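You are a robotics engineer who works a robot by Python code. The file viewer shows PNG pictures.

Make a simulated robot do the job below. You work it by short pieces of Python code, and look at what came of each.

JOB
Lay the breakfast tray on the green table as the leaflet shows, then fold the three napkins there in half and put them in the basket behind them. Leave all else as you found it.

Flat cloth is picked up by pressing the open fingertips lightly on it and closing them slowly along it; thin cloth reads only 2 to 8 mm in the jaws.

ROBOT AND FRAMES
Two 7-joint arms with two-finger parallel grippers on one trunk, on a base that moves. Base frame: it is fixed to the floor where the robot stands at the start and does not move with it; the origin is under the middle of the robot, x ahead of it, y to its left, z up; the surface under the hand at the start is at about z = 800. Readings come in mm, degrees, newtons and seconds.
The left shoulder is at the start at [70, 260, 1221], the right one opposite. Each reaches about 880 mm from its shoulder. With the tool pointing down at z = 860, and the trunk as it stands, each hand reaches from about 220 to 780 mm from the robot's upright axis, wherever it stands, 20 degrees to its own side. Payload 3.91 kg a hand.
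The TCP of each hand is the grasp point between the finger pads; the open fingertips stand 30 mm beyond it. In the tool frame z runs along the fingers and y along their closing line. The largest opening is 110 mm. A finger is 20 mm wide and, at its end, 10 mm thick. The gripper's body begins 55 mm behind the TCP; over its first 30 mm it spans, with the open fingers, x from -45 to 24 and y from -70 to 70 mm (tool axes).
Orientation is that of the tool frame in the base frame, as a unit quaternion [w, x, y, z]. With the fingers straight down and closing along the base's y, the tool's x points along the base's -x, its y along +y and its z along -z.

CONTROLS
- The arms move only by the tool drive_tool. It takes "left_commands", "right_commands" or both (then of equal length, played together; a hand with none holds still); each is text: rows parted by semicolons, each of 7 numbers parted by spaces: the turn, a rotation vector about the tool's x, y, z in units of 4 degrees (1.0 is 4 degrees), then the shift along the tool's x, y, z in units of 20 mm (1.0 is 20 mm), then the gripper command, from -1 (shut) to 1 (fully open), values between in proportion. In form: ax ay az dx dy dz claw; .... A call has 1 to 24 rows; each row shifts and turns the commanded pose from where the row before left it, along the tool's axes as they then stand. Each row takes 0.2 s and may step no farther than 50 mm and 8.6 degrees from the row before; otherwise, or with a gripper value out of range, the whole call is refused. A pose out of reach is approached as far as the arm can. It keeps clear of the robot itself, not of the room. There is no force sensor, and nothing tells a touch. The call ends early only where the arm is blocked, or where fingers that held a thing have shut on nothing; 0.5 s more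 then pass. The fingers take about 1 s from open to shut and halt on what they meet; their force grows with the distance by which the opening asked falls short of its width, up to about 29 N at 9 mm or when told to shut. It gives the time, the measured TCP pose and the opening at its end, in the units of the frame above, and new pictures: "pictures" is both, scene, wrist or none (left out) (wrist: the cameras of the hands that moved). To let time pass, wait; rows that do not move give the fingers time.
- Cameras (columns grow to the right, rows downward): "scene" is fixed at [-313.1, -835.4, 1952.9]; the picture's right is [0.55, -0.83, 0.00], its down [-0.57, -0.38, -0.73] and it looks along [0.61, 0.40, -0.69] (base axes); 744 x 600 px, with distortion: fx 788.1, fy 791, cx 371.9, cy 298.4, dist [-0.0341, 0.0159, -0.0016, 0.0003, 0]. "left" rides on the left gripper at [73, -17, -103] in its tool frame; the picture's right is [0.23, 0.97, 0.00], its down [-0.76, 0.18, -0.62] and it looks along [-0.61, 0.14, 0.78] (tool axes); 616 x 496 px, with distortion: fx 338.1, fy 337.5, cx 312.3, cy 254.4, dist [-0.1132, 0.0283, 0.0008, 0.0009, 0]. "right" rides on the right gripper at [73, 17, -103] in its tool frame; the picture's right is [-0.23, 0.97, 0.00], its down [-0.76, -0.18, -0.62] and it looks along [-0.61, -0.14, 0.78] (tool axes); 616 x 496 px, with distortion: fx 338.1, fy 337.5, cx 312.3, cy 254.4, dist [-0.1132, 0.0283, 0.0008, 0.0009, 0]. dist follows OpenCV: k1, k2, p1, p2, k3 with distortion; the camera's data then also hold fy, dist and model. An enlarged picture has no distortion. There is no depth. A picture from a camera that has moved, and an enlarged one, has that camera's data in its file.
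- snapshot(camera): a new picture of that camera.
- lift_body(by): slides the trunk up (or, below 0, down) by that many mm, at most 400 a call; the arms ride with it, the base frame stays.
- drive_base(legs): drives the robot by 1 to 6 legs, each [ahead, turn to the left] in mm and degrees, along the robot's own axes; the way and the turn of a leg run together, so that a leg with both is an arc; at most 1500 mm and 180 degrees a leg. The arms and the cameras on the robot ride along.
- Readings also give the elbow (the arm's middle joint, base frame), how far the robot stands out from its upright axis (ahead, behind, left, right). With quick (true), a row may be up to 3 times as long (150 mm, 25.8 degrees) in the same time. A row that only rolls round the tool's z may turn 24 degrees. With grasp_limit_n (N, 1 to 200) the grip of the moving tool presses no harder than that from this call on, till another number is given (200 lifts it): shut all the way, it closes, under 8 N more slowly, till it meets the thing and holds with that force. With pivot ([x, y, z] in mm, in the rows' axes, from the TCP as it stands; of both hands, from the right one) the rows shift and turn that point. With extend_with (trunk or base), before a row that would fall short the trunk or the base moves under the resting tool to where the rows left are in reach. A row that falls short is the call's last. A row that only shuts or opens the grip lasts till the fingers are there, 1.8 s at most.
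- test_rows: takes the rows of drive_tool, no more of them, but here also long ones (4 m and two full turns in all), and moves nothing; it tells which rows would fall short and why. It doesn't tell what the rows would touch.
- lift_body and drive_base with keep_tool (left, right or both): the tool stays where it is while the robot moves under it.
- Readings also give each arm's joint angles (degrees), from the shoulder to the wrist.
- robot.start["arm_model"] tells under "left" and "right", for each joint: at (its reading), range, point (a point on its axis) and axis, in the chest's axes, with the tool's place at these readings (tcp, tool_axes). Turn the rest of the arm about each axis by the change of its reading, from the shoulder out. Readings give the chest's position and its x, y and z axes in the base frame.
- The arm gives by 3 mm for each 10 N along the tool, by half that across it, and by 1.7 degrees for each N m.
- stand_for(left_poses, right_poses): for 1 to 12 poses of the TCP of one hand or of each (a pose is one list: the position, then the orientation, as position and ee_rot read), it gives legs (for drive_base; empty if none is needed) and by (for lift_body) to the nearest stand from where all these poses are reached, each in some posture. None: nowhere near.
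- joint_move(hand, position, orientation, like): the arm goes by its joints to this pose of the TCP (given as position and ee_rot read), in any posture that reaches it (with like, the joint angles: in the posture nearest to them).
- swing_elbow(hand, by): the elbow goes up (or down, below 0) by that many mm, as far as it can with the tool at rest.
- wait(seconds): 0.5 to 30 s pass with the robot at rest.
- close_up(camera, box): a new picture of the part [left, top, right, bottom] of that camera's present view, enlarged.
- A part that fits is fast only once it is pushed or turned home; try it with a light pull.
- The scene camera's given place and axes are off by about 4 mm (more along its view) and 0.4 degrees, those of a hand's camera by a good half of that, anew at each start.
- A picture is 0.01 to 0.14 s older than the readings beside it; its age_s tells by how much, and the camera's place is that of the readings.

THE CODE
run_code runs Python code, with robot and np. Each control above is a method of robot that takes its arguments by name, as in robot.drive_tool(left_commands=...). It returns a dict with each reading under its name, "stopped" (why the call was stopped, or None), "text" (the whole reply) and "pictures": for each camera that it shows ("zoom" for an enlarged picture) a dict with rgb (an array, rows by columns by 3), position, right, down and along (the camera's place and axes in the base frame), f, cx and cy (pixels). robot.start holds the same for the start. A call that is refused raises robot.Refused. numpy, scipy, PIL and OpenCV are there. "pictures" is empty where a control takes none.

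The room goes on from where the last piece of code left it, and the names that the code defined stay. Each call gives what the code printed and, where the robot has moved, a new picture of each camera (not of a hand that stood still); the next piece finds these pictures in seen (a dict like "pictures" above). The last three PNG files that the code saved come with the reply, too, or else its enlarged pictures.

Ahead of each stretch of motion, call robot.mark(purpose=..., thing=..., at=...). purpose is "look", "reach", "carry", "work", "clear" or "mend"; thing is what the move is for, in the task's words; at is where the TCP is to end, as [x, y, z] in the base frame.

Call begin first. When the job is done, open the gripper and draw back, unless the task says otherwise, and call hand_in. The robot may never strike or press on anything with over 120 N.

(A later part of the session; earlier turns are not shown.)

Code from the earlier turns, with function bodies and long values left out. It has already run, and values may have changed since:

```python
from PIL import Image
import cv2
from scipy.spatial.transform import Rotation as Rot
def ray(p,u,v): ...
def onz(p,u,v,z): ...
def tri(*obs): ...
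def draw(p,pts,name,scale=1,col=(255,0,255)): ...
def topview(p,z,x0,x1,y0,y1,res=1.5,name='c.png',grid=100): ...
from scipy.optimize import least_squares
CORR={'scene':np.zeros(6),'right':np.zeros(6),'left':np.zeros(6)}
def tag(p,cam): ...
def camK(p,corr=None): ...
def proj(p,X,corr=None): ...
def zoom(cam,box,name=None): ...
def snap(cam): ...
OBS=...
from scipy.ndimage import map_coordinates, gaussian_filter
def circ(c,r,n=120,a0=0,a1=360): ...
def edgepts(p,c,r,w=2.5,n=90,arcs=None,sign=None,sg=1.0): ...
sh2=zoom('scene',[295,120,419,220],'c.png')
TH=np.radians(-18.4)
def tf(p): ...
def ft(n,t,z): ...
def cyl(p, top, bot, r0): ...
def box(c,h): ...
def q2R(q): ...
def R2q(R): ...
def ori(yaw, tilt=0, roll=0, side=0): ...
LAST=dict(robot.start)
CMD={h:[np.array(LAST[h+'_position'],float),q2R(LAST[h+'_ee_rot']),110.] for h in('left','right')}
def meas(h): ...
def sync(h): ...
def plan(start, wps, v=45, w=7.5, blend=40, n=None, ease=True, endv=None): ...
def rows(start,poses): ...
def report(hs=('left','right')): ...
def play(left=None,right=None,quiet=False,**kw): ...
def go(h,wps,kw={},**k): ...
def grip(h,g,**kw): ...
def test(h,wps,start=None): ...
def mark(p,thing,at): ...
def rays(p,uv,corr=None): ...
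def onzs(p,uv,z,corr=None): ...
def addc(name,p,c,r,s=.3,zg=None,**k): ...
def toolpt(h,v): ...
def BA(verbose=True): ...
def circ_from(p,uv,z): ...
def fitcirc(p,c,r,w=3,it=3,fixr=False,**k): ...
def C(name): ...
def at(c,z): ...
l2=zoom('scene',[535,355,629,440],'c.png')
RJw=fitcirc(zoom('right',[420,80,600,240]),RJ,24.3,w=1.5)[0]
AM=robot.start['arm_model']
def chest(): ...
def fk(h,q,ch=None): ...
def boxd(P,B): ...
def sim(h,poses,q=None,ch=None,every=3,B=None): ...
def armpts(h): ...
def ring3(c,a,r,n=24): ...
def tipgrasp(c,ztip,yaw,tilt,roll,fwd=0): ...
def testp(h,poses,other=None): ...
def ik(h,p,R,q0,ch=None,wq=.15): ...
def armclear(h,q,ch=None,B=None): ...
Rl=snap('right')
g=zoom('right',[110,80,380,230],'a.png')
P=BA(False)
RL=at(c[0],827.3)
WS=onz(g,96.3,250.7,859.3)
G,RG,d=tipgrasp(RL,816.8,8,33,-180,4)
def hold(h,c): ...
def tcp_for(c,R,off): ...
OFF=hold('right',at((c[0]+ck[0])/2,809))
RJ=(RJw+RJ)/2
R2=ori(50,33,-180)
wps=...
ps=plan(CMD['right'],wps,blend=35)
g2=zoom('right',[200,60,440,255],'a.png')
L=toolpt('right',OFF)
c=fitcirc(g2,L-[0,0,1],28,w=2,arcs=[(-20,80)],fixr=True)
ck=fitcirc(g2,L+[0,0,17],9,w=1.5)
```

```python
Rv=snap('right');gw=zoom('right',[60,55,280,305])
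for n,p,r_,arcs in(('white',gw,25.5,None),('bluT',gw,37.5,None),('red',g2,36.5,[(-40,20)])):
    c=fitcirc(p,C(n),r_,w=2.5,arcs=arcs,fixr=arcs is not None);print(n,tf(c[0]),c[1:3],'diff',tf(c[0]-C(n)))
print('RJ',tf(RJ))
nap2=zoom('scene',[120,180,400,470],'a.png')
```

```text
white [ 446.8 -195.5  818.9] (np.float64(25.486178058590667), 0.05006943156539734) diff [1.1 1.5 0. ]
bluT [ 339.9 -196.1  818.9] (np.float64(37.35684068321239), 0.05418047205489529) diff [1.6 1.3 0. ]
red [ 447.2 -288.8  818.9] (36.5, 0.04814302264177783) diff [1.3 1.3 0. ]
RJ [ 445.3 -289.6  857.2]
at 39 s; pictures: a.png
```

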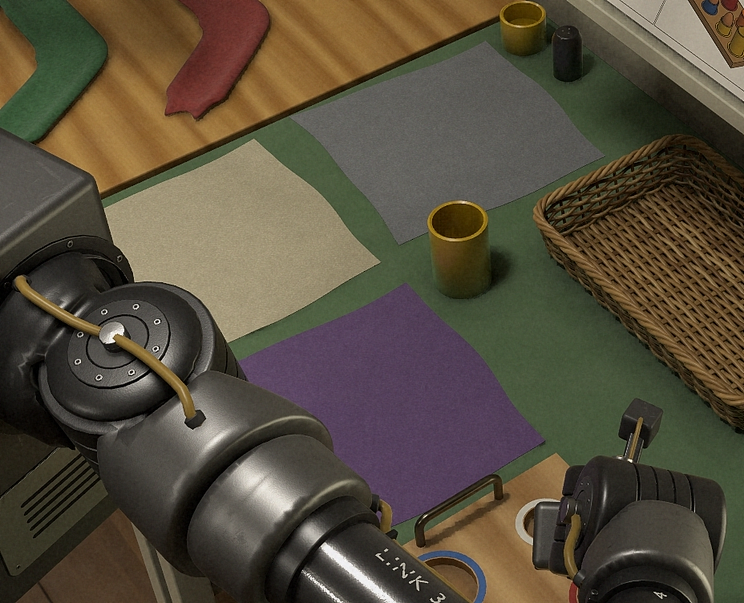

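```python
RJrel=RJ-at(C('red'),0)
addc('white',gw,C('white'),25.5,s=.4,w=2.5);addc('bluT',gw,C('bluT'),37.5,s=.4,w=2.5)
OBS['wshake'].append((Rl,147,153,1))
P=BA(False);print({k:np.round(v,2).tolist() for k,v in CORR.items()})
ds=[]
for n,p,r_,arcs in(('white',gw,25.5,None),('bluT',gw,37.5,None),('red',g2,36.5,[(-40,20)])):
    c=fitcirc(p,C(n),r_,w=2.5,arcs=arcs,fixr=arcs is not None);print(n,tf(c[0]),c[1:3],'diff',tf(c[0]-C(n)));ds.append(c[0]-C(n))
c=fitcirc(g2,L-[0,0,1],28,w=2,arcs=[(-20,80)],fixr=True);ck=fitcirc(g2,L+[0,0,17],9,w=1.5)
lid=(c[0]+ck[0])/2;tgt=at(C('red'),0)+RJrel+np.mean(ds,0)
corr=at(tgt-lid,0);print('lid',tf(lid),'tgt',tf(tgt),'corr',tf(corr))
```

```text
white right [ 446.8 -195.5  818.9] 25.49 e 0.05 90 90
bluT right [ 339.9 -196.1  818.9] 37.36 e 0.05 90 90
{'scene': [-0.26, 0.11, -0.0, -0.83, 3.44, 2.48], 'right': [-0.3, 0.23, 0.17, -0.07, 1.36, 3.73], 'left': [-0.12, 0.07, -0.05, 0.59, 1.57, 0.68]}
white [ 446.6 -196.   818.1] (np.float64(25.455137803083698), 0.048150165931192035) diff [0.1 0.4 0. ]
bluT [ 339.7 -196.5  818. ] (np.float64(37.38721316944203), 0.05421740999194924) diff [0.3 0.2 0. ]
red [ 447.  -289.3  818.2] (36.5, 0.046526030739020285) diff [0.4 0.5 0. ]
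lid [ 444.6 -290.4  881.5] tgt [ 446.3 -288.9  857.2] corr [1.7 1.5 0. ]
at 39 s; pictures: none, as the robot has not moved
```

```python
p0=meas('right')[0];want=p0+corr
go('right',[(want+[0,0,-3.5],None,0,6)],ease=False)
e=meas('right')[0]-want;e[2]=0
go('right',[(at(want-.5*e,p0[2]-873.5+860.3),None,0,5)],ease=False)
print(tf(toolpt('right',OFF)))
g2=zoom('right',[200,60,440,255],'a.png')
```

```text
right ntz [ 439.1 -297.7  903.8] err [ 0.4 -0.   1. ] rot err 0.28 grip 17.2 elbow [ 219.4 -596.2 1191. ] J [102.1, 102.2, -126.4, 137.9, -40.3, -17.5, -99.0]
right ntz [ 438.9 -297.4  895.1] err [0.4 0.3 2. ] rot err 0.15 grip 17.2 elbow [ 225.7 -596.2 1198. ] J [97.0, 100.9, -126.1, 136.8, -35.0, -18.5, -101.5]
[ 446.2 -287.8  862.3]
at 40 s; pictures: scene, right, a.png
```

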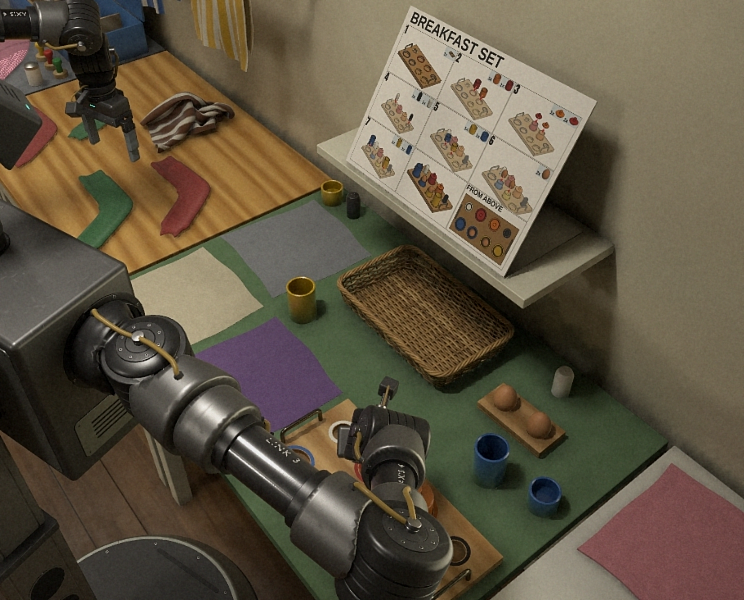

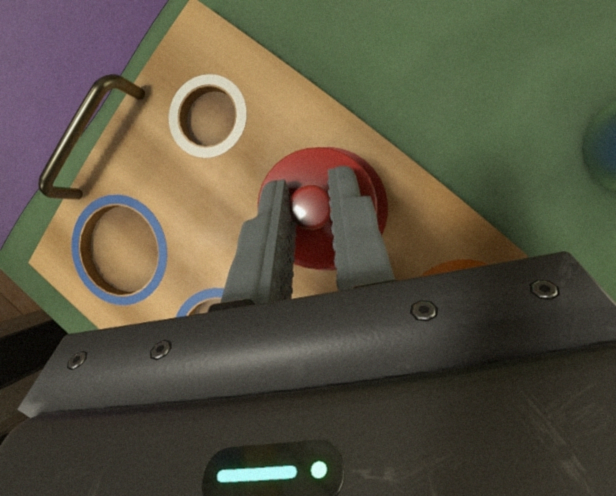

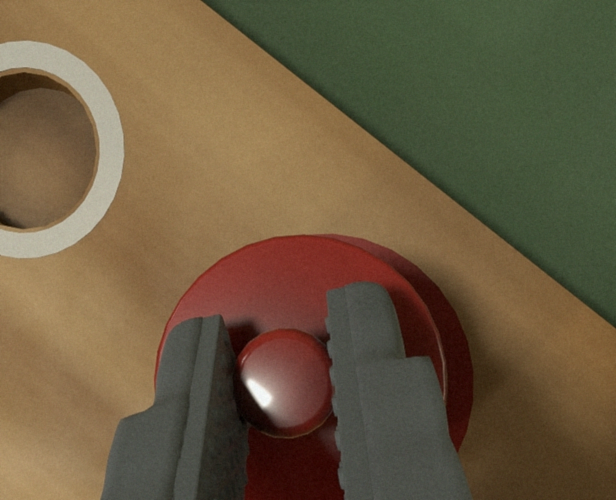

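```python
zz=zoom('scene',[540,340,664,440])
Gp=ft(823.2,-445.9,841.8);RGp=ori(8,33,-180)
for x in(-24,-45,-60):
    for s in(55,85,110):
        print(x,s,[np.round(proj(zz,Gp+RGp.apply([x,y,-s]))[0]).astype(int).tolist() for y in(-22,22,55)])
eg=zoom('scene',[465,365,589,465],'a.png')
eh=zoom('scene',[455,420,579,520],'b.png')
```

```text
-24 55 [[196, 387], [326, 471], [426, 536]]
-24 85 [[179, 364], [312, 450], [414, 515]]
-24 110 [[165, 344], [299, 431], [403, 497]]
-45 55 [[155, 446], [284, 531], [384, 597]]
-45 85 [[138, 425], [269, 511], [371, 578]]
-45 110 [[123, 406], [257, 493], [360, 561]]
-60 55 [[126, 489], [255, 574], [354, 641]]
-60 85 [[108, 468], [239, 555], [341, 622]]
-60 110 [[92, 449], [226, 538], [329, 606]]
at 40 s; pictures: a.png, b.png
```

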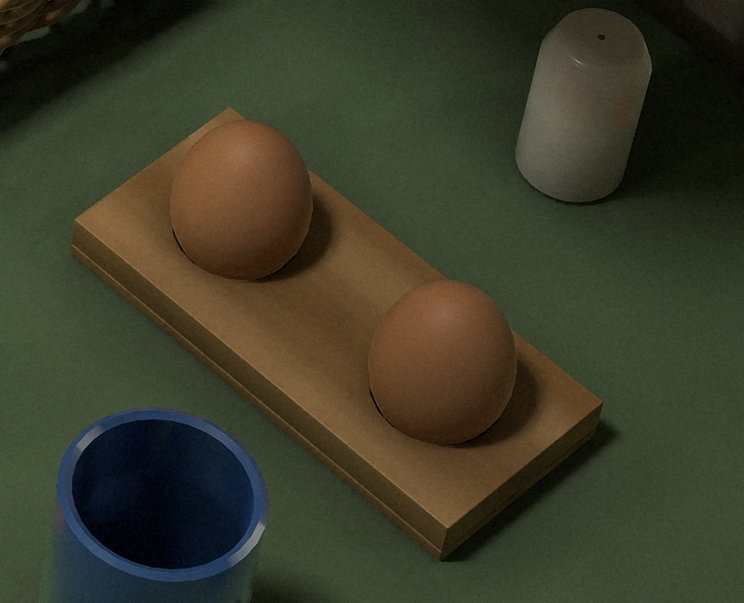

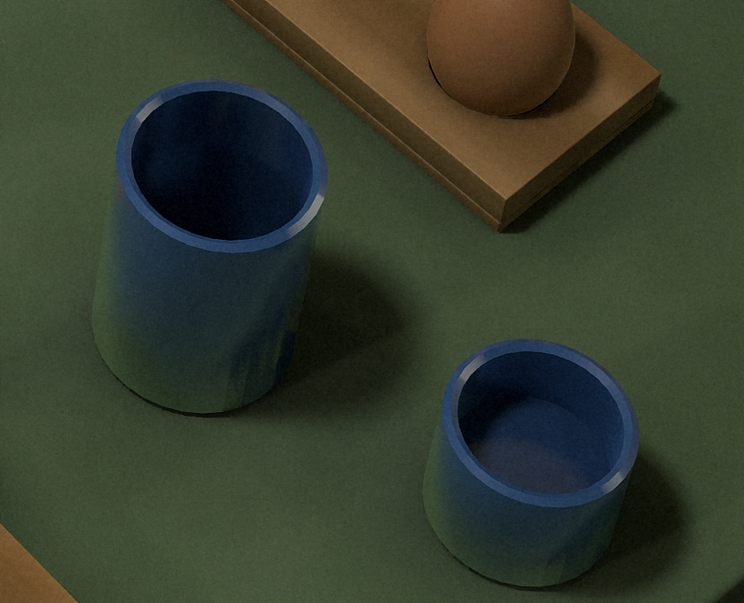

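```python
b0=onz(eg,442,560,799);c_,w_=ray(eg,447,528);s_=((b0-c_)[:2]@w_[:2])/(w_[:2]@w_[:2]);zb_=(c_+s_*w_)[2];print('board top',zb_)
cs=[onz(eg,u,v,zb_) for u,v in[(75,218),(230,107),(603,404),(447,528)]];print([tf(c) for c in cs])
print('wrist view',tf(onz(Rl,105,286,zb_)),tf(onz(Rl,312,271,zb_)))
mid=np.mean(cs,0);ax_=(cs[0]+cs[1]-cs[2]-cs[3]);ax_/=np.linalg.norm(ax_)
def eggpts(c,a,bu,bl,n=16):
    out=[]
    for ph in np.radians(np.linspace(-80,88,22)):
        out.append(circ([c[0],c[1],c[2]+(bu if ph>0 else bl)*np.sin(ph)],a*np.cos(ph),60))
    return np.concatenate(out)
def outline(p,P):
    uv=proj(p,P).astype('f');return cv2.convexHull(uv)[:,0,:]
sil={1:[(170,205),(180,160),(205,132),(243,120),(280,132),(303,162),(313,203),(303,245),(275,272),(240,279),(200,266),(178,238)],
     2:[(368,368),(378,322),(405,291),(447,279),(485,292),(508,325),(516,362),(506,408),(478,436),(442,444),(402,431),(378,403)]}
EG={}
for k_,sg in((1,1),(2,-1)):
    def f(x):
        c=mid+ax_*x[0];c[2]=x[1];H=outline(eg,eggpts(c,x[2],x[3],x[2]*1.1))
        return [cv2.pointPolygonTest(H,(float(u),float(v)),True) for u,v in sil[k_]]
    s=least_squares(f,[40*sg,828,22,30],diff_step=1e-4,x_scale=[1,1,1,1]);c=mid+ax_*s.x[0];c[2]=s.x[1];EG[k_]=c;print(tf(c),s.x,np.abs(s.fun).max())
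bt=fitcirc(eh,*circ_from(eh,[(132,160),(220,90),(313,170),(225,240)],879.5),w=1);print('bluT',tf(bt[0]),bt[1:3])
bc=fitcirc(eh,*circ_from(eh,[(458,415),(540,351),(624,428),(545,494)],839),w=1);print('bluC',tf(bc[0]),bc[1:3])
draw(eh,np.concatenate([circ(at(bt[0],799),29,40),circ(at(bc[0],799),26.6,40),circ(at(bc[0],819),22.5,40),circ(at(bc[0],838),26.6,40),circ(at(bt[0],878.5),29,40)]),'b.png')
```

```text
board top 814.5051091354792
[array([ 684.3, -291.4,  814.5]), array([ 753.6, -289.1,  814.5]), array([ 759.1, -439.2,  814.5]), array([ 689.9, -441.3,  814.5])]
wrist view [ 753.3 -290.6  814.5] [ 759.3 -440.6  814.5]
[ 720.3 -325.1  826.3] [ 40.2 826.3  21.7  30.5] 1.7751685861274829
[ 723.2 -405.4  826.4] [-40.2 826.4  21.5  31.7] 1.6363897566236771
bluT [ 595.3 -410.7  879.5] (np.float64(24.888951471752716), 0.0484807067049875)
bluC [ 627.9 -507.2  839. ] (np.float64(22.463948596523977), 0.049788098741384346)
at 40 s; pictures: b.png
```

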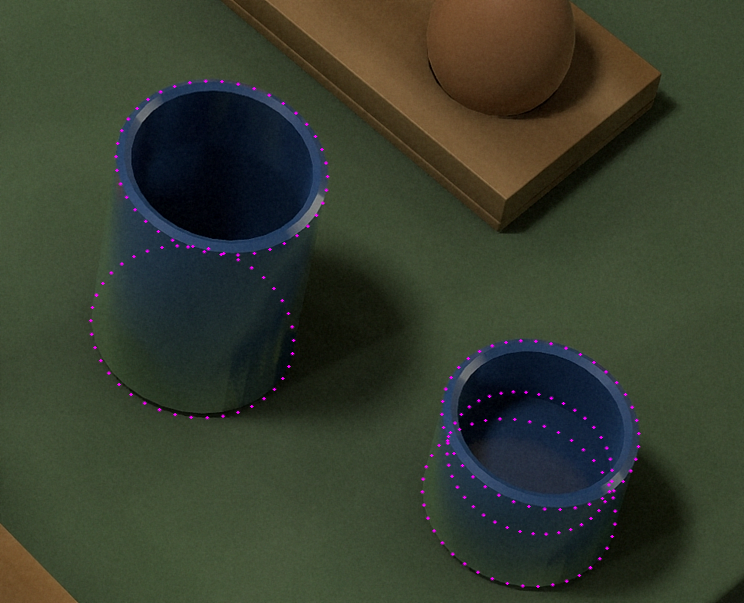

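```python
SHELF=np.array([[686,910],[-350,205],[1082,1112]])
WS=at(onz(g,96.3,250.7,859.3)*.5+onz(Rl,147,153,859.3)*.0+P['wshake']*.5,859.3);print(tf(WS))
G,RG,d=tipgrasp(WS,829,30,35,-180,7)
p0=CMD['right'][0]
wps=[(p0+ft(-5,-5,36),None,48,30),(ft(620,-405,936),ori(35,35,-180),58),(G-d*62,RG,58),(G,RG,58,22)]
ps=plan([p0,CMD['right'][1],46],wps,blend=30);r=testp('right',ps);q=sim('right',ps,every=2)
assert 'every row' in r['text']
mark('clear','red lid',wps[0][0])
grip('right',46,quiet=True)
mark('reach','white shaker',G)
play(right=ps)
g2=zoom('right',[200,110,440,305],'a.png')
draw(g2,np.concatenate([[WS],circ(at(WS,850),17,30)]),'a.png')
sj=zoom('scene',[320,410,464,540],'b.png')
```

```text
[ 831.9 -362.7  859.3]
14 every row is in reach
0 [ 436.6 -299.6  907.2] e0.0 [  98  102 -123  138  -39  -17 -100] elb [ 216. -597. 1198.] {'elb': 472, 'fore': 287, 'j5': 277, 'j6': 257, 'hand': 201}
2 [ 487.6 -332.3  931.1] e0.0 [ 100  102 -115  131  -45  -10  -96] elb [ 219. -597. 1200.] {'elb': 480, 'fore': 263, 'j5': 256, 'j6': 218, 'hand': 146}
4 [ 563.3 -373.9  933.9] e0.0 [ 101   97 -115  116  -44   -4  -97] elb [ 252. -589. 1206.] {'elb': 449, 'fore': 222, 'j5': 228, 'j6': 165, 'hand': 81}
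6 [ 643.1 -402.2  931.7] e0.0 [ 101   88 -117   99  -39    1  -96] elb [ 306. -570. 1216.] {'elb': 396, 'fore': 174, 'j5': 181, 'j6': 115, 'hand': 46}
8 [ 727.5 -392.9  916.3] e0.0 [  96   74 -119   81  -32    8  -92] elb [ 383. -523. 1221.] {'elb': 310, 'fore': 102, 'j5': 99, 'j6': 53, 'hand': 7}
10 [ 796.7 -381.8  893. ] e0.0 [  89   62 -119   61  -27   16  -89] elb [ 442. -465. 1204.] {'elb': 228, 'fore': 46, 'j5': 35, 'j6': 34, 'hand': 27}
12 [ 819.4 -369.9  859.6] e0.0 [  83   55 -118   51  -23   20  -88] elb [ 464. -430. 1177.] {'elb': 180, 'fore': 25, 'j5': 15, 'j6': 40, 'hand': 61}
13 [ 823.1 -367.8  853.6] e0.0 [  81   54 -118   48  -22   21  -88] elb [ 468. -423. 1171.] {'elb': 172, 'fore': 23, 'j5': 11, 'j6': 42, 'hand': 67}
right ntz [ 822.9 -367.5  853. ] err [-0.2  0.3 -0.6] rot err 0.22 grip 58.2 elbow [ 467.8 -424.  1168. ] J [80.4, 54.0, -114.9, 48.2, -24.3, 20.3, -89.7]
at 44 s; pictures: scene, right, a.png, b.png
```

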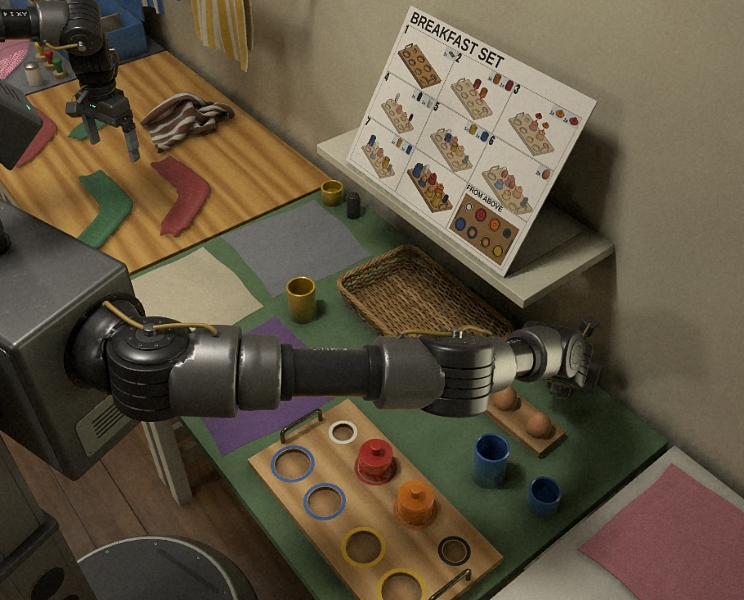

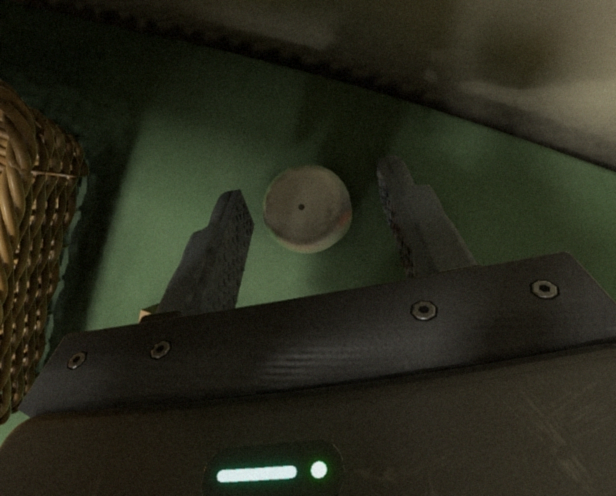

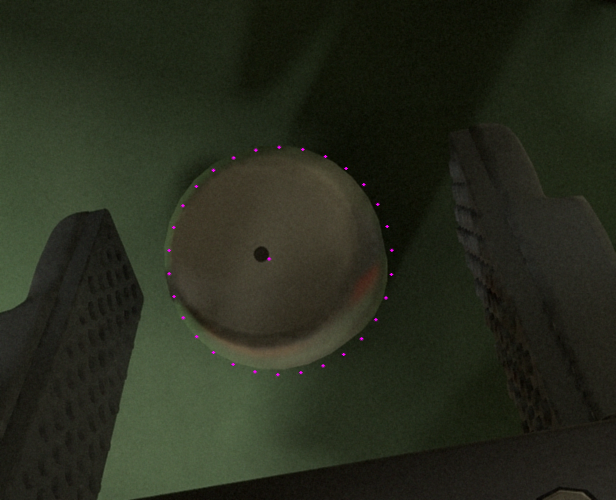

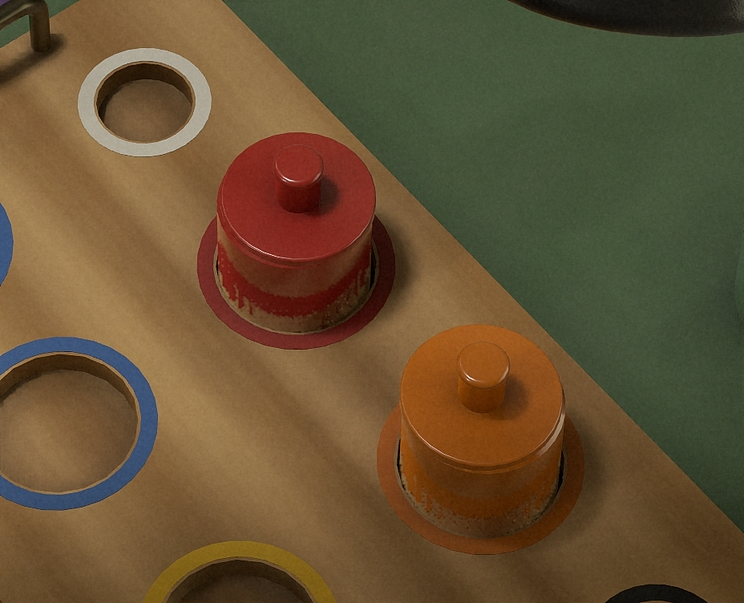

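```python
grip('right',0,grasp_limit_n=15)
g2=zoom('right',[200,110,440,305],'a.png')
def darkspot(p,X,rad=25):
    u,v=proj(p,X)[0];im=p['rgb'].astype(float).sum(2);u0,v0=int(u),int(v)
    w=gaussian_filter(im,1)[v0-rad:v0+rad+1,u0-rad:u0+rad+1];m=w<(np.median(w)+w.min())/2
    yy,xx=np.nonzero(m);return xx.mean()+u0-rad,yy.mean()+v0-rad
uv=darkspot(g2,WS);top=onz(g2,*uv,859.3);print(uv,tf(top))
OFF=hold('right',at(top,799.2));OFFT=hold('right',top);print(OFF)
def minclear(h,poses,q=None,ch=None,B=None):
    q=np.array(LAST[h+'_joint angles'] if q is None else q,float);m={};emax=0
    for p,R,g_ in poses:
        q,e=ik(h,p,R,q,ch);emax=max(emax,e)
        for k_,v in armclear(h,q,ch,B).items(): m[k_]=min(m.get(k_,1e9),int(v))
    print('clear',m,'ikerr %.1f'%emax,'q',np.round(q).astype(int));return m
p0=CMD['right'][0];h=C('white')
for yw in(45,55):
    R2=ori(yw,35,-180)
    wps=[(p0+ft(-8,-8,20),None,0,25),(ft(775,-445,925),None,0),(ft(630,-425,950),ori(35,35,-180),0),(tcp_for(at(h,893),R2,OFF),R2,0),(tcp_for(at(h,826),R2,OFF),R2,0,28)]
    ps=plan(CMD['right'],wps,blend=35);testp('right',ps);minclear('right',ps)
```

```text
right ntz [ 823.2 -367.6  853. ] err [ 0.2  0.2 -0.6] rot err 0.21 grip 32.9 elbow [ 466.8 -424.3 1168. ] J [80.4, 54.0, -114.8, 48.3, -24.3, 20.1, -89.7]
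(np.float64(267.1978021978022), np.float64(254.33516483516485)) [ 832.8 -362.3  859.3]
[-21.7   0.1  50.4]
16 right hand would fall short: row 13 (row 13: joint 4 at its end (1 is at the shoulder); short by 34.0 mm and 1.0 degrees; another posture of the arm reaches the last pose; with extend_with the robot looks for a place from which the rows are in reach)
clear {'elb': 186, 'fore': 28, 'j5': 17, 'j6': 39, 'hand': 34} ikerr 32.8 q [  98   77 -146  142  -10  -43  -92]
16 right hand would fall short: row 13 (row 13: joint 4 at its end (1 is at the shoulder); short by 10.0 mm and 1.0 degrees; another posture of the arm reaches the last pose; with extend_with the robot looks for a place from which the rows are in reach)
clear {'elb': 186, 'fore': 28, 'j5': 17, 'j6': 39, 'hand': 34} ikerr 7.2 q [  88   82 -129  140  -20  -32  -98]
at 46 s; pictures: scene, right, a.png
```

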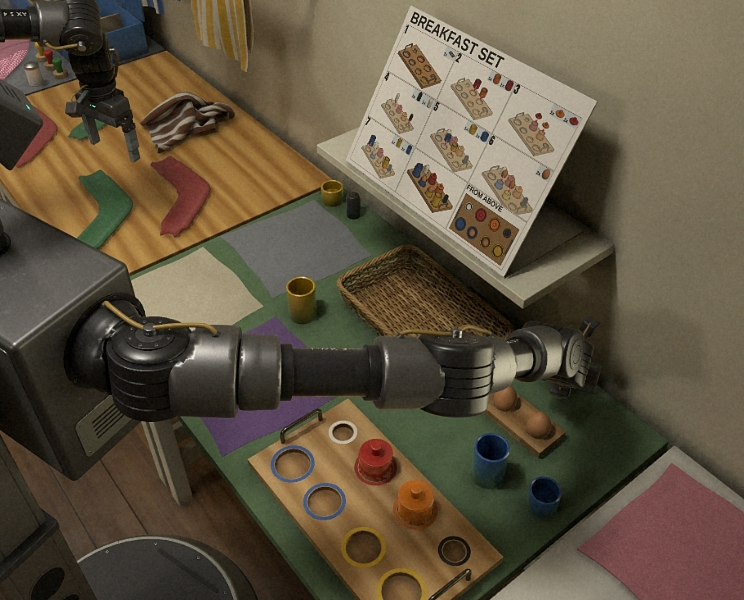

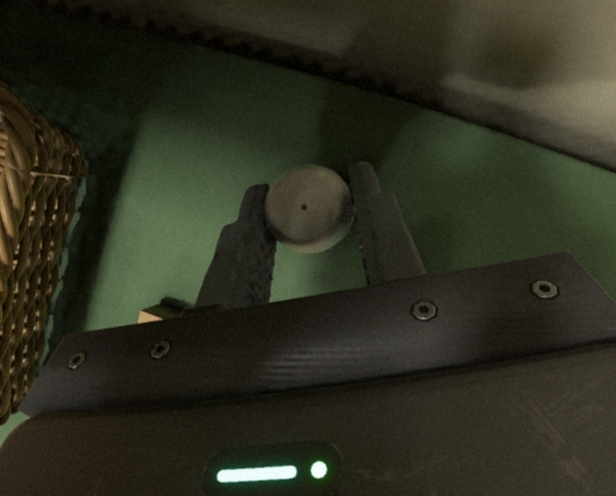

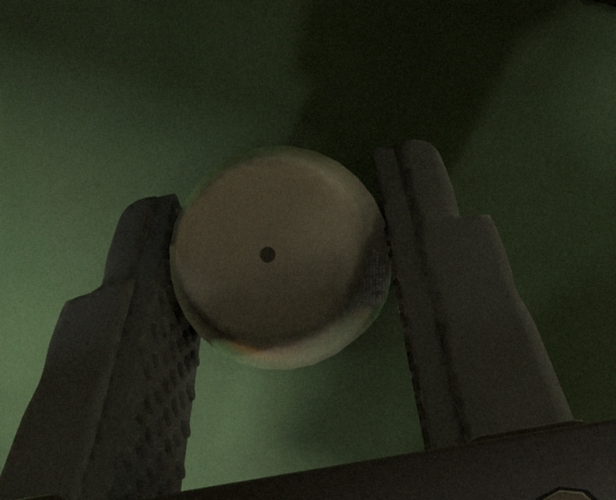

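```python
R2=ori(62,35,-180)
wps=[(p0+ft(-8,-8,20),None,0,25),(ft(775,-445,925),None,0),(ft(625,-420,952),ori(38,35,-180),0),(tcp_for(at(h,872)+ft(40,-25,0),R2,OFF),R2,0),(tcp_for(at(h,850),R2,OFF),R2,0),(tcp_for(at(h,826),R2,OFF),R2,0,20)]
ps=plan(CMD['right'],wps,blend=35);r=testp('right',ps);m=minclear('right',ps)
for p,R,g_ in ps: print(tf(p+R.apply(OFF)))
assert 'every row' in r['text'] and min(m.values())>12
mark('carry','white shaker',tcp_for(at(h,809),R2,OFF))
play(right=ps)
g2=zoom('right',[200,110,440,305],'a.png')
Rv=snap('right')
```

```text
15 every row is in reach
clear {'elb': 186, 'fore': 28, 'j5': 17, 'j6': 39, 'hand': 33} ikerr 0.0 q [  89   83 -128  137  -22  -25 -104]
[ 828.4 -366.7  810.6]
[ 813.7 -389.5  834.1]
[ 794.1 -421.6  858.2]
[ 757.1 -434.5  876. ]
[ 713.4 -427.1  884. ]
[ 669.8 -419.5  891.8]
[ 629.  -402.1  895.9]
[ 599.3 -368.   892.1]
[ 571.7 -332.   887.1]
[ 544.2 -296.2  882.2]
[ 516.6 -260.3  877.3]
[ 487.9 -225.7  870.9]
[ 454.4 -201.4  854.3]
[ 446.5 -196.4  832.9]
[ 446.5 -196.4  826. ]
right ntz [ 441.  -206.4  880.2] err [-0.2 -0.3  0.4] rot err 0.22 grip 32.9 elbow [ 333.3 -555.2 1199. ] J [86.1, 82.9, -123.9, 137.5, -24.1, -24.3, -102.9]
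at 49 s; pictures: scene, right, a.png
```

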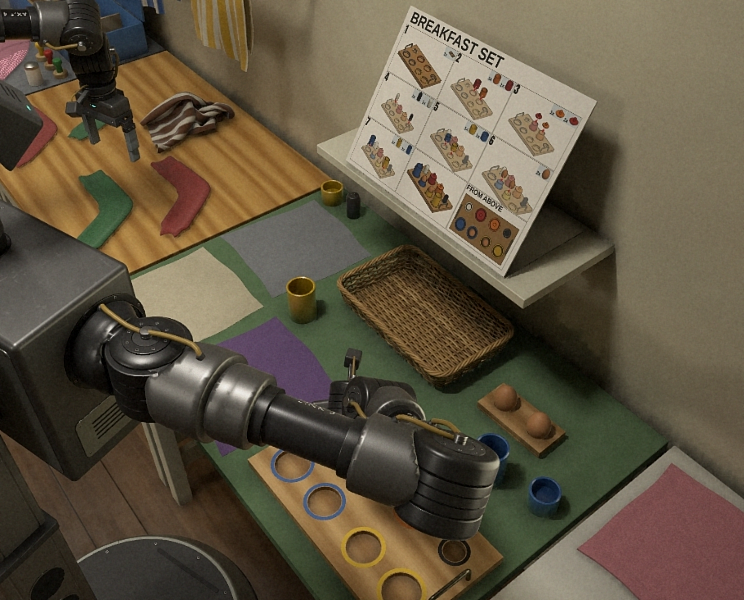

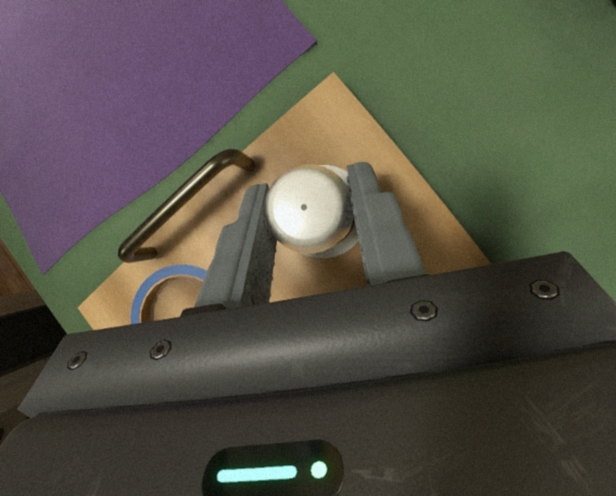

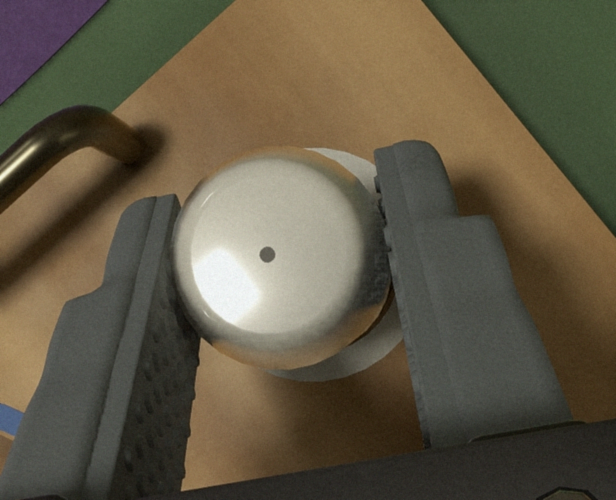

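```python
zT=C('white')[2]
c0,r0=circ_from(g2,[(310,148),(345,152),(374,164),(270,374),(310,381),(360,372),(398,343)],zT);print(tf(c0),r0)
c=fitcirc(g2,c0,25.5,w=1,fixr=True,arcs=[(0,42),(205,268)]);print(tf(c[0]),c[2],len(c[3]))
gw=zoom('right',[60,30,380,330]);cb=fitcirc(gw,C('bluT'),37.5,w=2,fixr=True,arcs=[(20,130)]);print(tf(cb[0]),tf(cb[0]-C('bluT')),cb[2])
print('corner',tf(onz(Rv,333,72,zT)),tf(P['traycFL']))
T=toolpt('right',OFFT);top=onz(g2,*darkspot(g2,T),T[2]);print('top',tf(top),tf(T),'bottom',tf(toolpt('right',OFF)))
im=g2['rgb'].copy()
for u,v in c[3]: cv2.circle(im,(int(u),int(v)),2,(255,0,255),-1)
Image.fromarray(im).save('a.png')
```

```text
[ 446.7 -195.7  818.1] 25.590379686474215
[ 446.9 -195.7  818.1] 0.0517220243494414 27
[ 339.4 -195.9  818. ] [0.1 0.8 0. ] 0.05074766676116482
corner [ 499.4 -140.3  818.1] [ 499.5 -141.3  818.1]
top [ 446.5 -197.2  886.5] [ 446.3 -196.8  886.5] bottom [ 446.1 -196.7  826.4]
at 49 s; pictures: a.png
```

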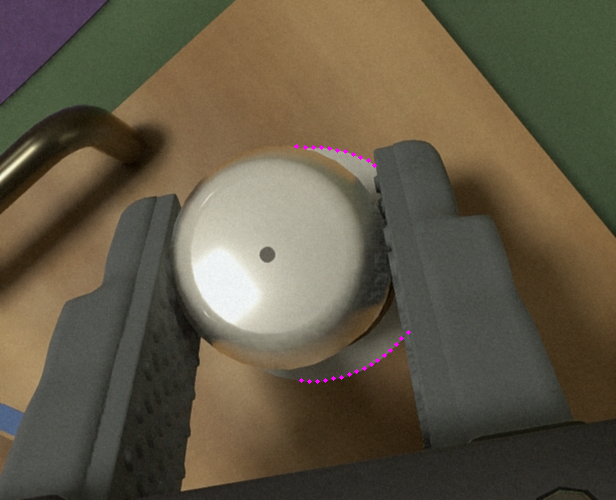

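```python
def insert(h,corr,dz,first=3.5,v=7):
    p0=meas(h)[0];want=p0+at(corr,0);g_=CMD[h][2]
    go(h,[(want+[0,0,-first],None,g_,6)],ease=False,kw=dict(quiet=True))
    e=meas(h)[0]-want;e[2]=0
    go(h,[(at(want-.6*e,p0[2]-dz),None,g_,v)],ease=False)
    print('went down %.1f of %.1f'%(p0[2]-meas(h)[0][2],dz),'side',tf(at(meas(h)[0]-want,0)))
insert('right',ft(.6,1.2,0),826.4-808.2)
g2=zoom('right',[200,110,440,305],'a.png')
T=toolpt('right',OFFT);top=onz(g2,*darkspot(g2,T),T[2]);print('top',tf(top),tf(T))
```

```text
right ntz [ 441.7 -205.3  863.3] err [0.5 0.1 1.3] rot err 0.05 grip 32.9 elbow [ 340.2 -550.8 1193. ] J [82.5, 81.3, -124.8, 135.5, -19.1, -25.0, -106.2]
went down 16.9 of 18.2 side [ 0.1 -0.   0. ]
top [ 447.1 -195.9  869.6] [ 446.9 -195.7  869.6]
at 51 s; pictures: scene, right, a.png
```

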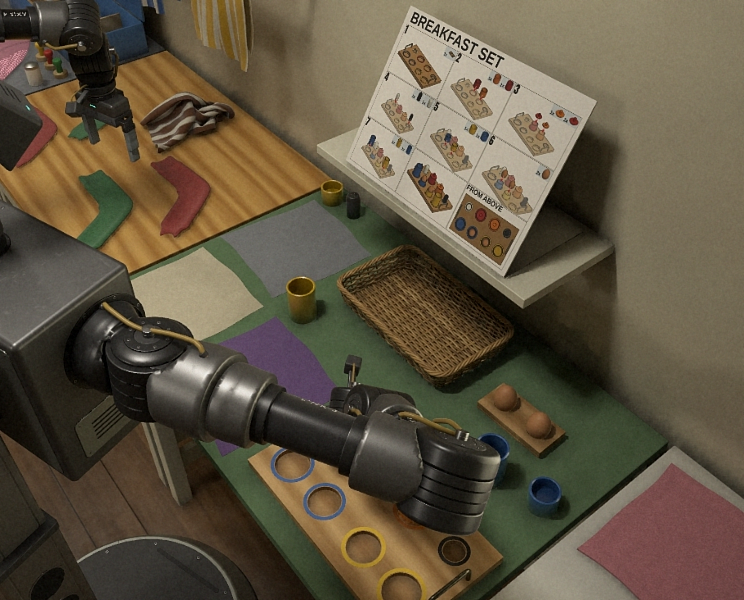

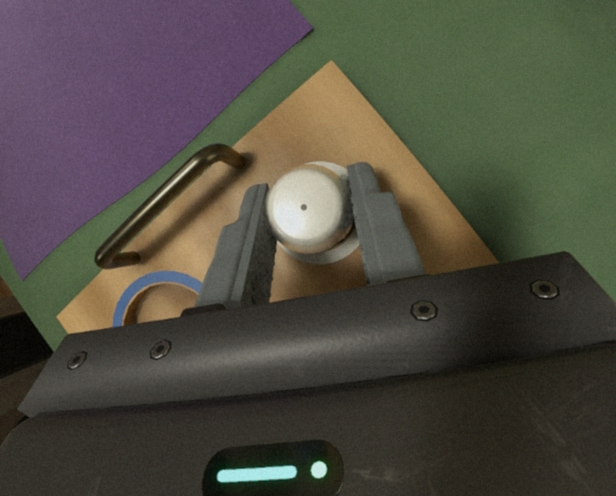

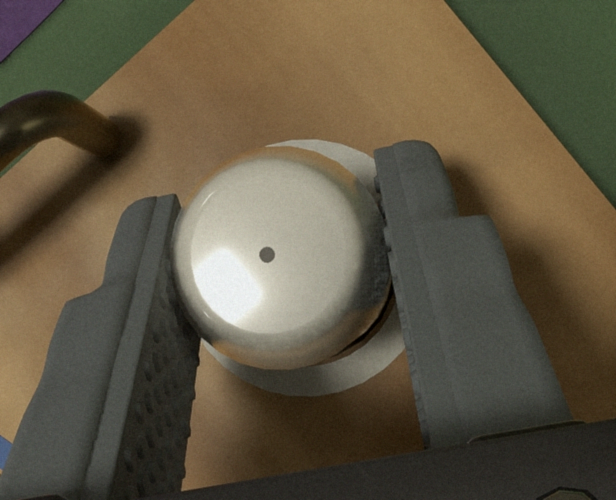

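```python
bs=zoom('scene',[305,165,385,230],'a.png')
def chest_at(n,t,hd,z=1221):
    return ft(n,t,z),Rot.from_euler('z',np.degrees(TH)+hd,degrees=True).as_matrix()
BS=onz(sh2,349,448,859.3);print('black',tf(BS))
yc=fitcirc(sh2,*circ_from(sh2,[(167,399),(222,367),(278,402),(222,433)],839.2),w=1);YC=yc[0];print('yelC',tf(YC),yc[1:3])
def swiv(h,p,R,ch,seeds=None):
    out=[]
    for q0 in ([90,50,-120,80,-40,0,0],[60,50,-90,80,-40,0,0],[120,50,-130,80,-40,0,0]):
        for j7 in(-80,80):
            q0=np.array(q0,float);q0[6]=j7;q,e=ik(h,p,R,q0,ch);q,e=ik(h,p,R,q,ch)
            if e<.5: out.append(q)
    return out
B=(114,38,-33);chB=chest_at(*B)
tests=[('left','bs pick',tipgrasp(BS,829,0,35,180,7)),('left','bs place',tipgrasp(C('black'),839,-60,35,180,7)),
('left','yc pick',tipgrasp(YC,819,5,30,180,4)),('left','yc place',tipgrasp(C('yelC'),829,-75,30,180,4)),
('right','bc pick',tipgrasp(bc[0],819,-15,25,-180,4)),('right','bc place',tipgrasp(C('bluC'),829,25,25,-180,4)),
('right','egg1',tipgrasp(EG[1],822,0,33,-180,0)),('right','egg2',tipgrasp(EG[2],822,0,33,-180,0)),('right','egg place',tipgrasp(C('bluC'),855,30,33,-180,0)),('right','egg place2',tipgrasp(C('yelC'),855,10,33,-180,0)),
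('right','bt pick',tipgrasp(bt[0],845,0,0,0,0)),('right','bt place',tipgrasp(C('bluT'),855,0,0,0,0)),('right','yt pick',tipgrasp(ft(567,106,0),845,20,0,0,0)),('right','yt place',tipgrasp(C('yelT'),855,0,0,0,0))]
for h,n,(G,R,d) in tests:
    qs=swiv(h,G,R,chB);sh_=fk(h,[90,50,-120,80,-40,0,0],chB)[0][1]
    print(h,n,'dist %.0f'%np.linalg.norm(G-190*d-sh_),len(qs),np.round(qs[0]).astype(int) if qs else None,{k:int(v) for k,v in armclear(h,qs[0],chB).items()} if qs else '')
wl=[(ft(560,450,1010),ori(10,15,90),90),(ft(718,325,935),ori(0,35,180),60)]
psl=plan(CMD['left'],wl);testp('left',psl);q=sim('left',psl,every=5)
for s in np.linspace(0,1,11):
    ch=chest_at(B[0]*min(1,2*s),B[1]*min(1,2*s),18.4+(B[2]-18.4)*max(0,2*s-1))
    q,e=ik('left',psl[-1][0],psl[-1][1],q,ch);print(round(s,1),'%.1f'%e,np.round(q).astype(int),tf(fk('left',q,ch)[0][3]),{k:int(v) for k,v in armclear('left',q,ch).items()})
```

```text
black [850.9 306.6 859.3]
yelC [846.5 385.8 839.2] (np.float64(22.46045567359339), 0.09889740219281506)
left bs pick dist 476 6 [  87   82 -119  103  -34  -33  -47] {'elb': 250, 'fore': 84, 'j5': 74, 'j6': 65, 'hand': 91}
left bs place dist 639 0 None 
left yc pick dist 502 6 [  88   87 -120   96  -36  -24  -50] {'elb': 282, 'fore': 146, 'j5': 133, 'j6': 126, 'hand': 161}
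left yc place dist 548 5 [ 73 -23 -99  78 -65 -39 -40] {'elb': 144, 'fore': 150, 'j5': 282, 'j6': 321, 'hand': 314}
right bc pick dist 611 6 [  85   17 -113   61  -44   -4  -61] {'elb': 353, 'fore': 170, 'j5': 166, 'j6': 149, 'hand': 149}
right bc place dist 318 3 [  86   38 -121  137  -42  -39  -68] {'elb': 480, 'fore': 368, 'j5': 356, 'j6': 371, 'hand': 308}
right egg1 dist 618 6 [  82    1 -111   59  -38  -11  -64] {'elb': 275, 'fore': 74, 'j5': 67, 'j6': 55, 'hand': 74}
right egg2 dist 639 6 [  82    4 -113   50  -35   -1  -72] {'elb': 286, 'fore': 89, 'j5': 98, 'j6': 77, 'hand': 75}
right egg place dist 304 3 [  85   48 -120  140  -31  -36  -86] {'elb': 549, 'fore': 410, 'j5': 399, 'j6': 392, 'hand': 317}
right egg place2 dist 329 5 [  87   60 -120  135  -31  -34  -81] {'elb': 626, 'fore': 450, 'j5': 446, 'j6': 411, 'hand': 337}
right bt pick dist 616 6 [ 83  -1 -93  35 -83  -2  93] {'elb': 275, 'fore': 66, 'j5': 61, 'j6': 51, 'hand': 107}
right bt place dist 342 0 None 
right yt pick dist 646 0 None 
right yt place dist 435 6 [ 86  46 -99 109 -79  -6 119] {'elb': 552, 'fore': 325, 'j5': 332, 'j6': 323, 'hand': 320}
24 every row is in reach
0 [ 415.1  546.5 1059. ] e0.0 [ 122   38 -130   88  -72   25  131] elb [ 175.  561. 1370.] {'elb': 619, 'fore': 422, 'j5': 415, 'j6': 397, 'hand': 353}
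5 [ 471.5  508.9 1039.9] e0.0 [ 120   30 -132   87  -63   20  103] elb [ 218.  528. 1371.] {'elb': 570, 'fore': 361, 'j5': 358, 'j6': 331, 'hand': 298}
10 [ 528.   471.3 1020.8] e0.0 [ 117   23 -135   83  -53   18   73] elb [ 253.  496. 1365.] {'elb': 522, 'fore': 312, 'j5': 311, 'j6': 275, 'hand': 267}
15 [585.3 429.9 998. ] e0.0 [ 114   15 -140   78  -42   15   43] elb [ 290.  453. 1351.] {'elb': 464, 'fore': 255, 'j5': 257, 'j6': 214, 'hand': 177}
20 [643.8 383.7 970.2] e0.0 [ 109    6 -144   71  -33    9   14] elb [ 324.  403. 1323.] {'elb': 401, 'fore': 191, 'j5': 201, 'j6': 150, 'hand': 111}
25 [702.2 337.5 942.5] e0.0 [ 102   -1 -146   58  -24    9  -21] elb [ 347.  365. 1275.] {'elb': 343, 'fore': 140, 'j5': 149, 'j6': 99, 'hand': 72}
27 [718. 325. 935.] e0.0 [  99   -3 -147   53  -21   10  -31] elb [ 352.  355. 1257.] {'elb': 328, 'fore': 127, 'j5': 136, 'j6': 88, 'hand': 67}
0.0 0.0 [  99   -3 -147   53  -21   10  -31] [ 352.3  354.5 1256.8] {'elb': 328, 'fore': 127, 'j5': 136, 'j6': 88, 'hand': 67}
0.1 0.0 [ 103   -1 -147   62  -21    5  -28] [ 369.9  372.3 1277.8] {'elb': 329, 'fore': 128, 'j5': 137, 'j6': 88, 'hand': 67}
0.2 0.0 [ 105    0 -147   71  -21    0  -26] [ 387.7  387.  1294.5] {'elb': 329, 'fore': 127, 'j5': 137, 'j6': 88, 'hand': 67}
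0.3 0.0 [ 107    1 -146   78  -22   -5  -24] [ 405.9  399.7 1308.6] {'elb': 329, 'fore': 127, 'j5': 137, 'j6': 88, 'hand': 67}
0.4 0.0 [ 109    2 -146   84  -22   -9  -22] [ 424.4  410.6 1320.5] {'elb': 328, 'fore': 126, 'j5': 134, 'j6': 88, 'hand': 67}
0.5 0.0 [ 111    2 -146   91  -22  -13  -20] [ 443.5  420.  1330.9] {'elb': 326, 'fore': 124, 'j5': 131, 'j6': 87, 'hand': 67}
0.6 0.0 [ 113   17 -147  102  -27  -21  -19] [ 478.6  447.4 1337.8] {'elb': 327, 'fore': 122, 'j5': 127, 'j6': 87, 'hand': 67}
0.7 0.0 [ 114   33 -147  112  -32  -29  -20] [ 508.3  476.6 1332. ] {'elb': 331, 'fore': 120, 'j5': 125, 'j6': 87, 'hand': 66}
0.8 0.0 [ 117   52 -147  121  -39  -35  -22] [ 526.2  507.6 1310.8] {'elb': 337, 'fore': 119, 'j5': 125, 'j6': 88, 'hand': 67}
0.9 0.0 [ 124   74 -147  128  -50  -40  -26] [ 522.6  538.8 1265.4] {'elb': 347, 'fore': 120, 'j5': 128, 'j6': 88, 'hand': 67}
1.0 0.0 [ 147  109 -143  133  -84  -41  -32] [ 482.6  543.4 1120.7] {'elb': 329, 'fore': 125, 'j5': 134, 'j6': 87, 'hand': 67}
at 51 s; pictures: scene, a.png
```

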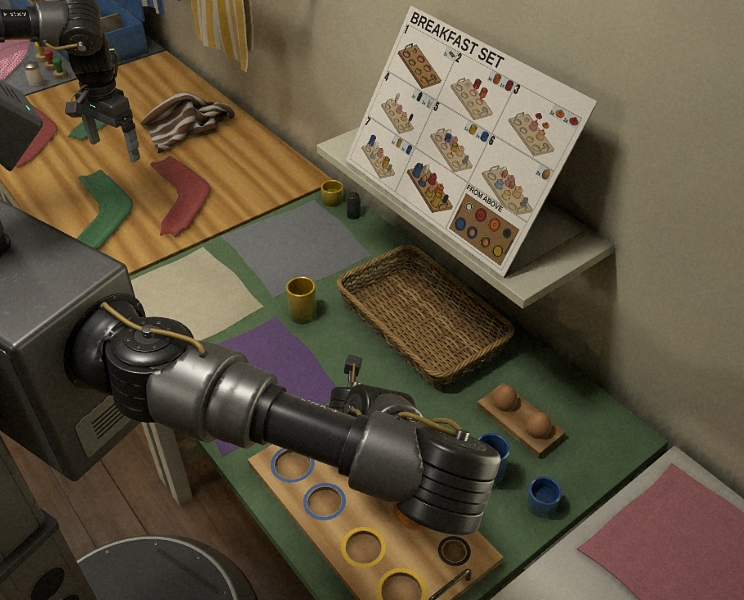

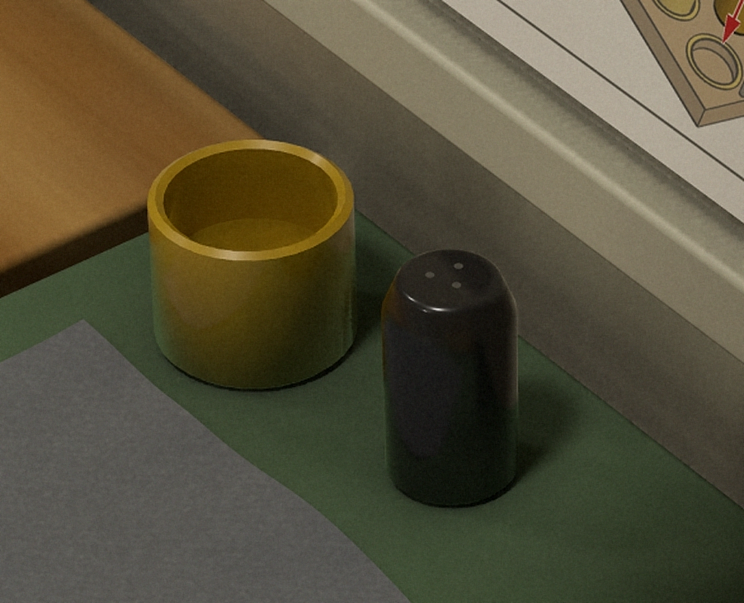

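```python
import time
_M={h:(np.array(AM[h]['point'],float),np.array(AM[h]['axis'],float)/np.linalg.norm(AM[h]['axis'],axis=1)[:,None],np.array(AM[h]['at']),np.array(AM[h]['tcp']),Rot.from_matrix(np.array(AM[h]['tool_axes']).T).as_matrix(),np.array(AM[h]['range'])) for h in AM}
def fkb(h,Q):
    P_,A_,at_,tcp,TA,rg=_M[h];n=len(Q);R=np.tile(np.eye(3),(n,1,1));t=np.zeros((n,3));pts=[];axs=[]
    for i in range(7):
        pts.append(R@P_[i]+t);axs.append(R@A_[i]);a=A_[i];K=np.array([[0,-a[2],a[1]],[a[2],0,-a[0]],[-a[1],a[0],0]])
        th=np.radians(Q[:,i]-at_[i])[:,None,None];Ri=np.eye(3)+np.sin(th)*K+(1-np.cos(th))*(K@K)
        t=t+np.einsum('nij,nj->ni',R,P_[i]-Ri@P_[i]);R=R@Ri
    return np.stack(pts,1),np.stack(axs,1),R@tcp+t,R@TA
def ikb(h,p,Rm,Q,it=60):
    rg=_M[h][5];Q=Q.copy();mid=rg.mean(1);half=(rg[:,1]-rg[:,0])/2
    for k in range(it):
        pts,ax,t,R=fkb(h,Q)
        e=np.c_[p-t,np.degrees(Rot.from_matrix(Rm@R.transpose(0,2,1)).as_rotvec())*3]
        J=np.concatenate([np.cross(ax,t[:,None]-pts)*np.pi/180,ax*3],2).transpose(0,2,1)
        Ji=J.transpose(0,2,1)@np.linalg.inv(J@J.transpose(0,2,1)+.05*np.eye(6))
        dq=(Ji@e[...,None])[...,0]
        if k<it-8:
            z=-np.sign(Q-mid)*np.exp(-(half-np.abs(Q-mid))/12)*12
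            dq+=z-(Ji@(J@z[...,None]))[...,0]
        dq*=np.minimum(1,12/np.abs(dq).max(1))[:,None];Q=np.clip(Q+dq,rg[:,0],rg[:,1])
    err=np.linalg.norm(e,axis=1);mg=np.minimum(Q-rg[:,0],rg[:,1]-Q);mg[:,3]=np.minimum(Q[:,3]-22,144-Q[:,3])
    return Q,np.where(err<1,mg.min(1),-err)
def margins(h,poses,stands):
    ps=[];Rs=[]
    for st in stands:
        c,A=chest_at(*st)
        for G,R,*_ in poses: ps.append(A.T@(G-c));Rs.append(A.T@R.as_matrix())
    ps=np.array(ps);Rs=np.array(Rs);best=np.full(len(ps),-1e9)
    for j7 in(-60,90):
        Q,m=ikb(h,ps,Rs,np.tile(np.array([85,35,-115,80,-40,0,j7],float),(len(ps),1)));best=np.maximum(best,m)
    return best.reshape(len(stands),len(poses))
YT=ft(568,107,879.5)
jobs={'bs':('left',[tipgrasp(BS,829,y,35,180,7) for y in(-5,10)]),'bsP':('left',[tipgrasp(C('black'),855,y,35,180,7) for y in(-60,-70)]),
'yc':('left',[tipgrasp(YC,819,y,30,180,4) for y in(0,15)]),'ycP':('left',[tipgrasp(C('yelC'),845,y,30,180,4) for y in(-75,-90)]),
'Lbc':('left',[tipgrasp(bc[0],819,y,33,180,4) for y in(-60,)]),'Legg2':('left',[tipgrasp(EG[2],822,y,33,180,0) for y in(-30,-50)]),
'Rbc':('right',[tipgrasp(bc[0],819,y,30,-180,4) for y in(-10,-30)]),'Regg1':('right',[tipgrasp(EG[1],822,y,33,-180,0) for y in(0,-15)]),'Regg2':('right',[tipgrasp(EG[2],822,y,33,-180,0) for y in(0,-15)]),
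'ReggP':('right',[tipgrasp(C('bluC'),870,y,33,-180,0) for y in(10,40)]),'Lyt':('left',[tipgrasp(YT,845,y,20,180,0) for y in(-20,-50)])}
stands=[(n,t,hd,1221) for (n,t) in[(0,0),(57,19),(104,35),(142,47),(60,-40),(110,-40),(150,-40)] for hd in(-30,-40,-50)]
t0=time.time();res={k:margins(h,p,stands).max(1) for k,(h,p) in jobs.items()};print(time.time()-t0)
print(' '*22,*['%6s'%k for k in res])
for i,s in enumerate(stands): print('%-22s'%str(s[:3]),*['%6d'%res[k][i] for k in res])
```

```text
0.5553982257843018
                           bs    bsP     yc    ycP    Lbc  Legg2    Rbc  Regg1  Regg2  ReggP    Lyt
(0, 0, -30)                44      6     37     16   -109   -101      4    -82    -88     18     18
(0, 0, -40)                43     20     42     26    -70      6   -101   -124   -107     27     12
(0, 0, -50)                39     34     36     34     19     33   -111   -214   -190     35      8
(57, 19, -30)              44      0     43      9   -112    -68     32     16      4     10      7
(57, 19, -40)              43     14     42     18    -24     21      3    -53    -85     18      2
(57, 19, -50)              38     26     34     27     24     39    -79   -159   -133     28     -8
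(104, 35, -30)             43    -49     43      3   -121    -15     42     28     30      4      0
(104, 35, -40)             40      8     41     11    -33     25     27      9      0     12    -44
(104, 35, -50)             37     20     33     20     24     36     -5   -153    -89     21    -70
(142, 47, -30)             37    -96     43    -18   -159      0     42     35     39      0    -39
(142, 47, -40)             32      4     38      6    -63     23     38     19     21      8    -91
(142, 47, -50)             30     15     32     14     21     36     16    -12    -40     16   -126
(60, -40, -30)             44     10     43     14    -32     20     38     13     15      6      6
(60, -40, -40)             41     21     40     22     23     39     19   -126    -53     14      2
(60, -40, -50)             33     31     28     26     39     39    -49   -253   -137     23      1
(110, -40, -30)            43      7     43      8      5     23     39     23     29    -14    -13
(110, -40, -40)            40     16     38     15     22     36     30      7     10      5    -40
(110, -40, -50)            31     25     26     20     36     36     12   -132   -146     14    -44
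(150, -40, -30)            40      3     42      5      6     24     38     28     35    -62    -64
(150, -40, -40)            36     11     36      8     21     36     36     14     20     -2    -85
(150, -40, -50)            29     19     25     12     33     34     21      0      1      7    -85
at 51 s; pictures: none, as the robot has not moved
```

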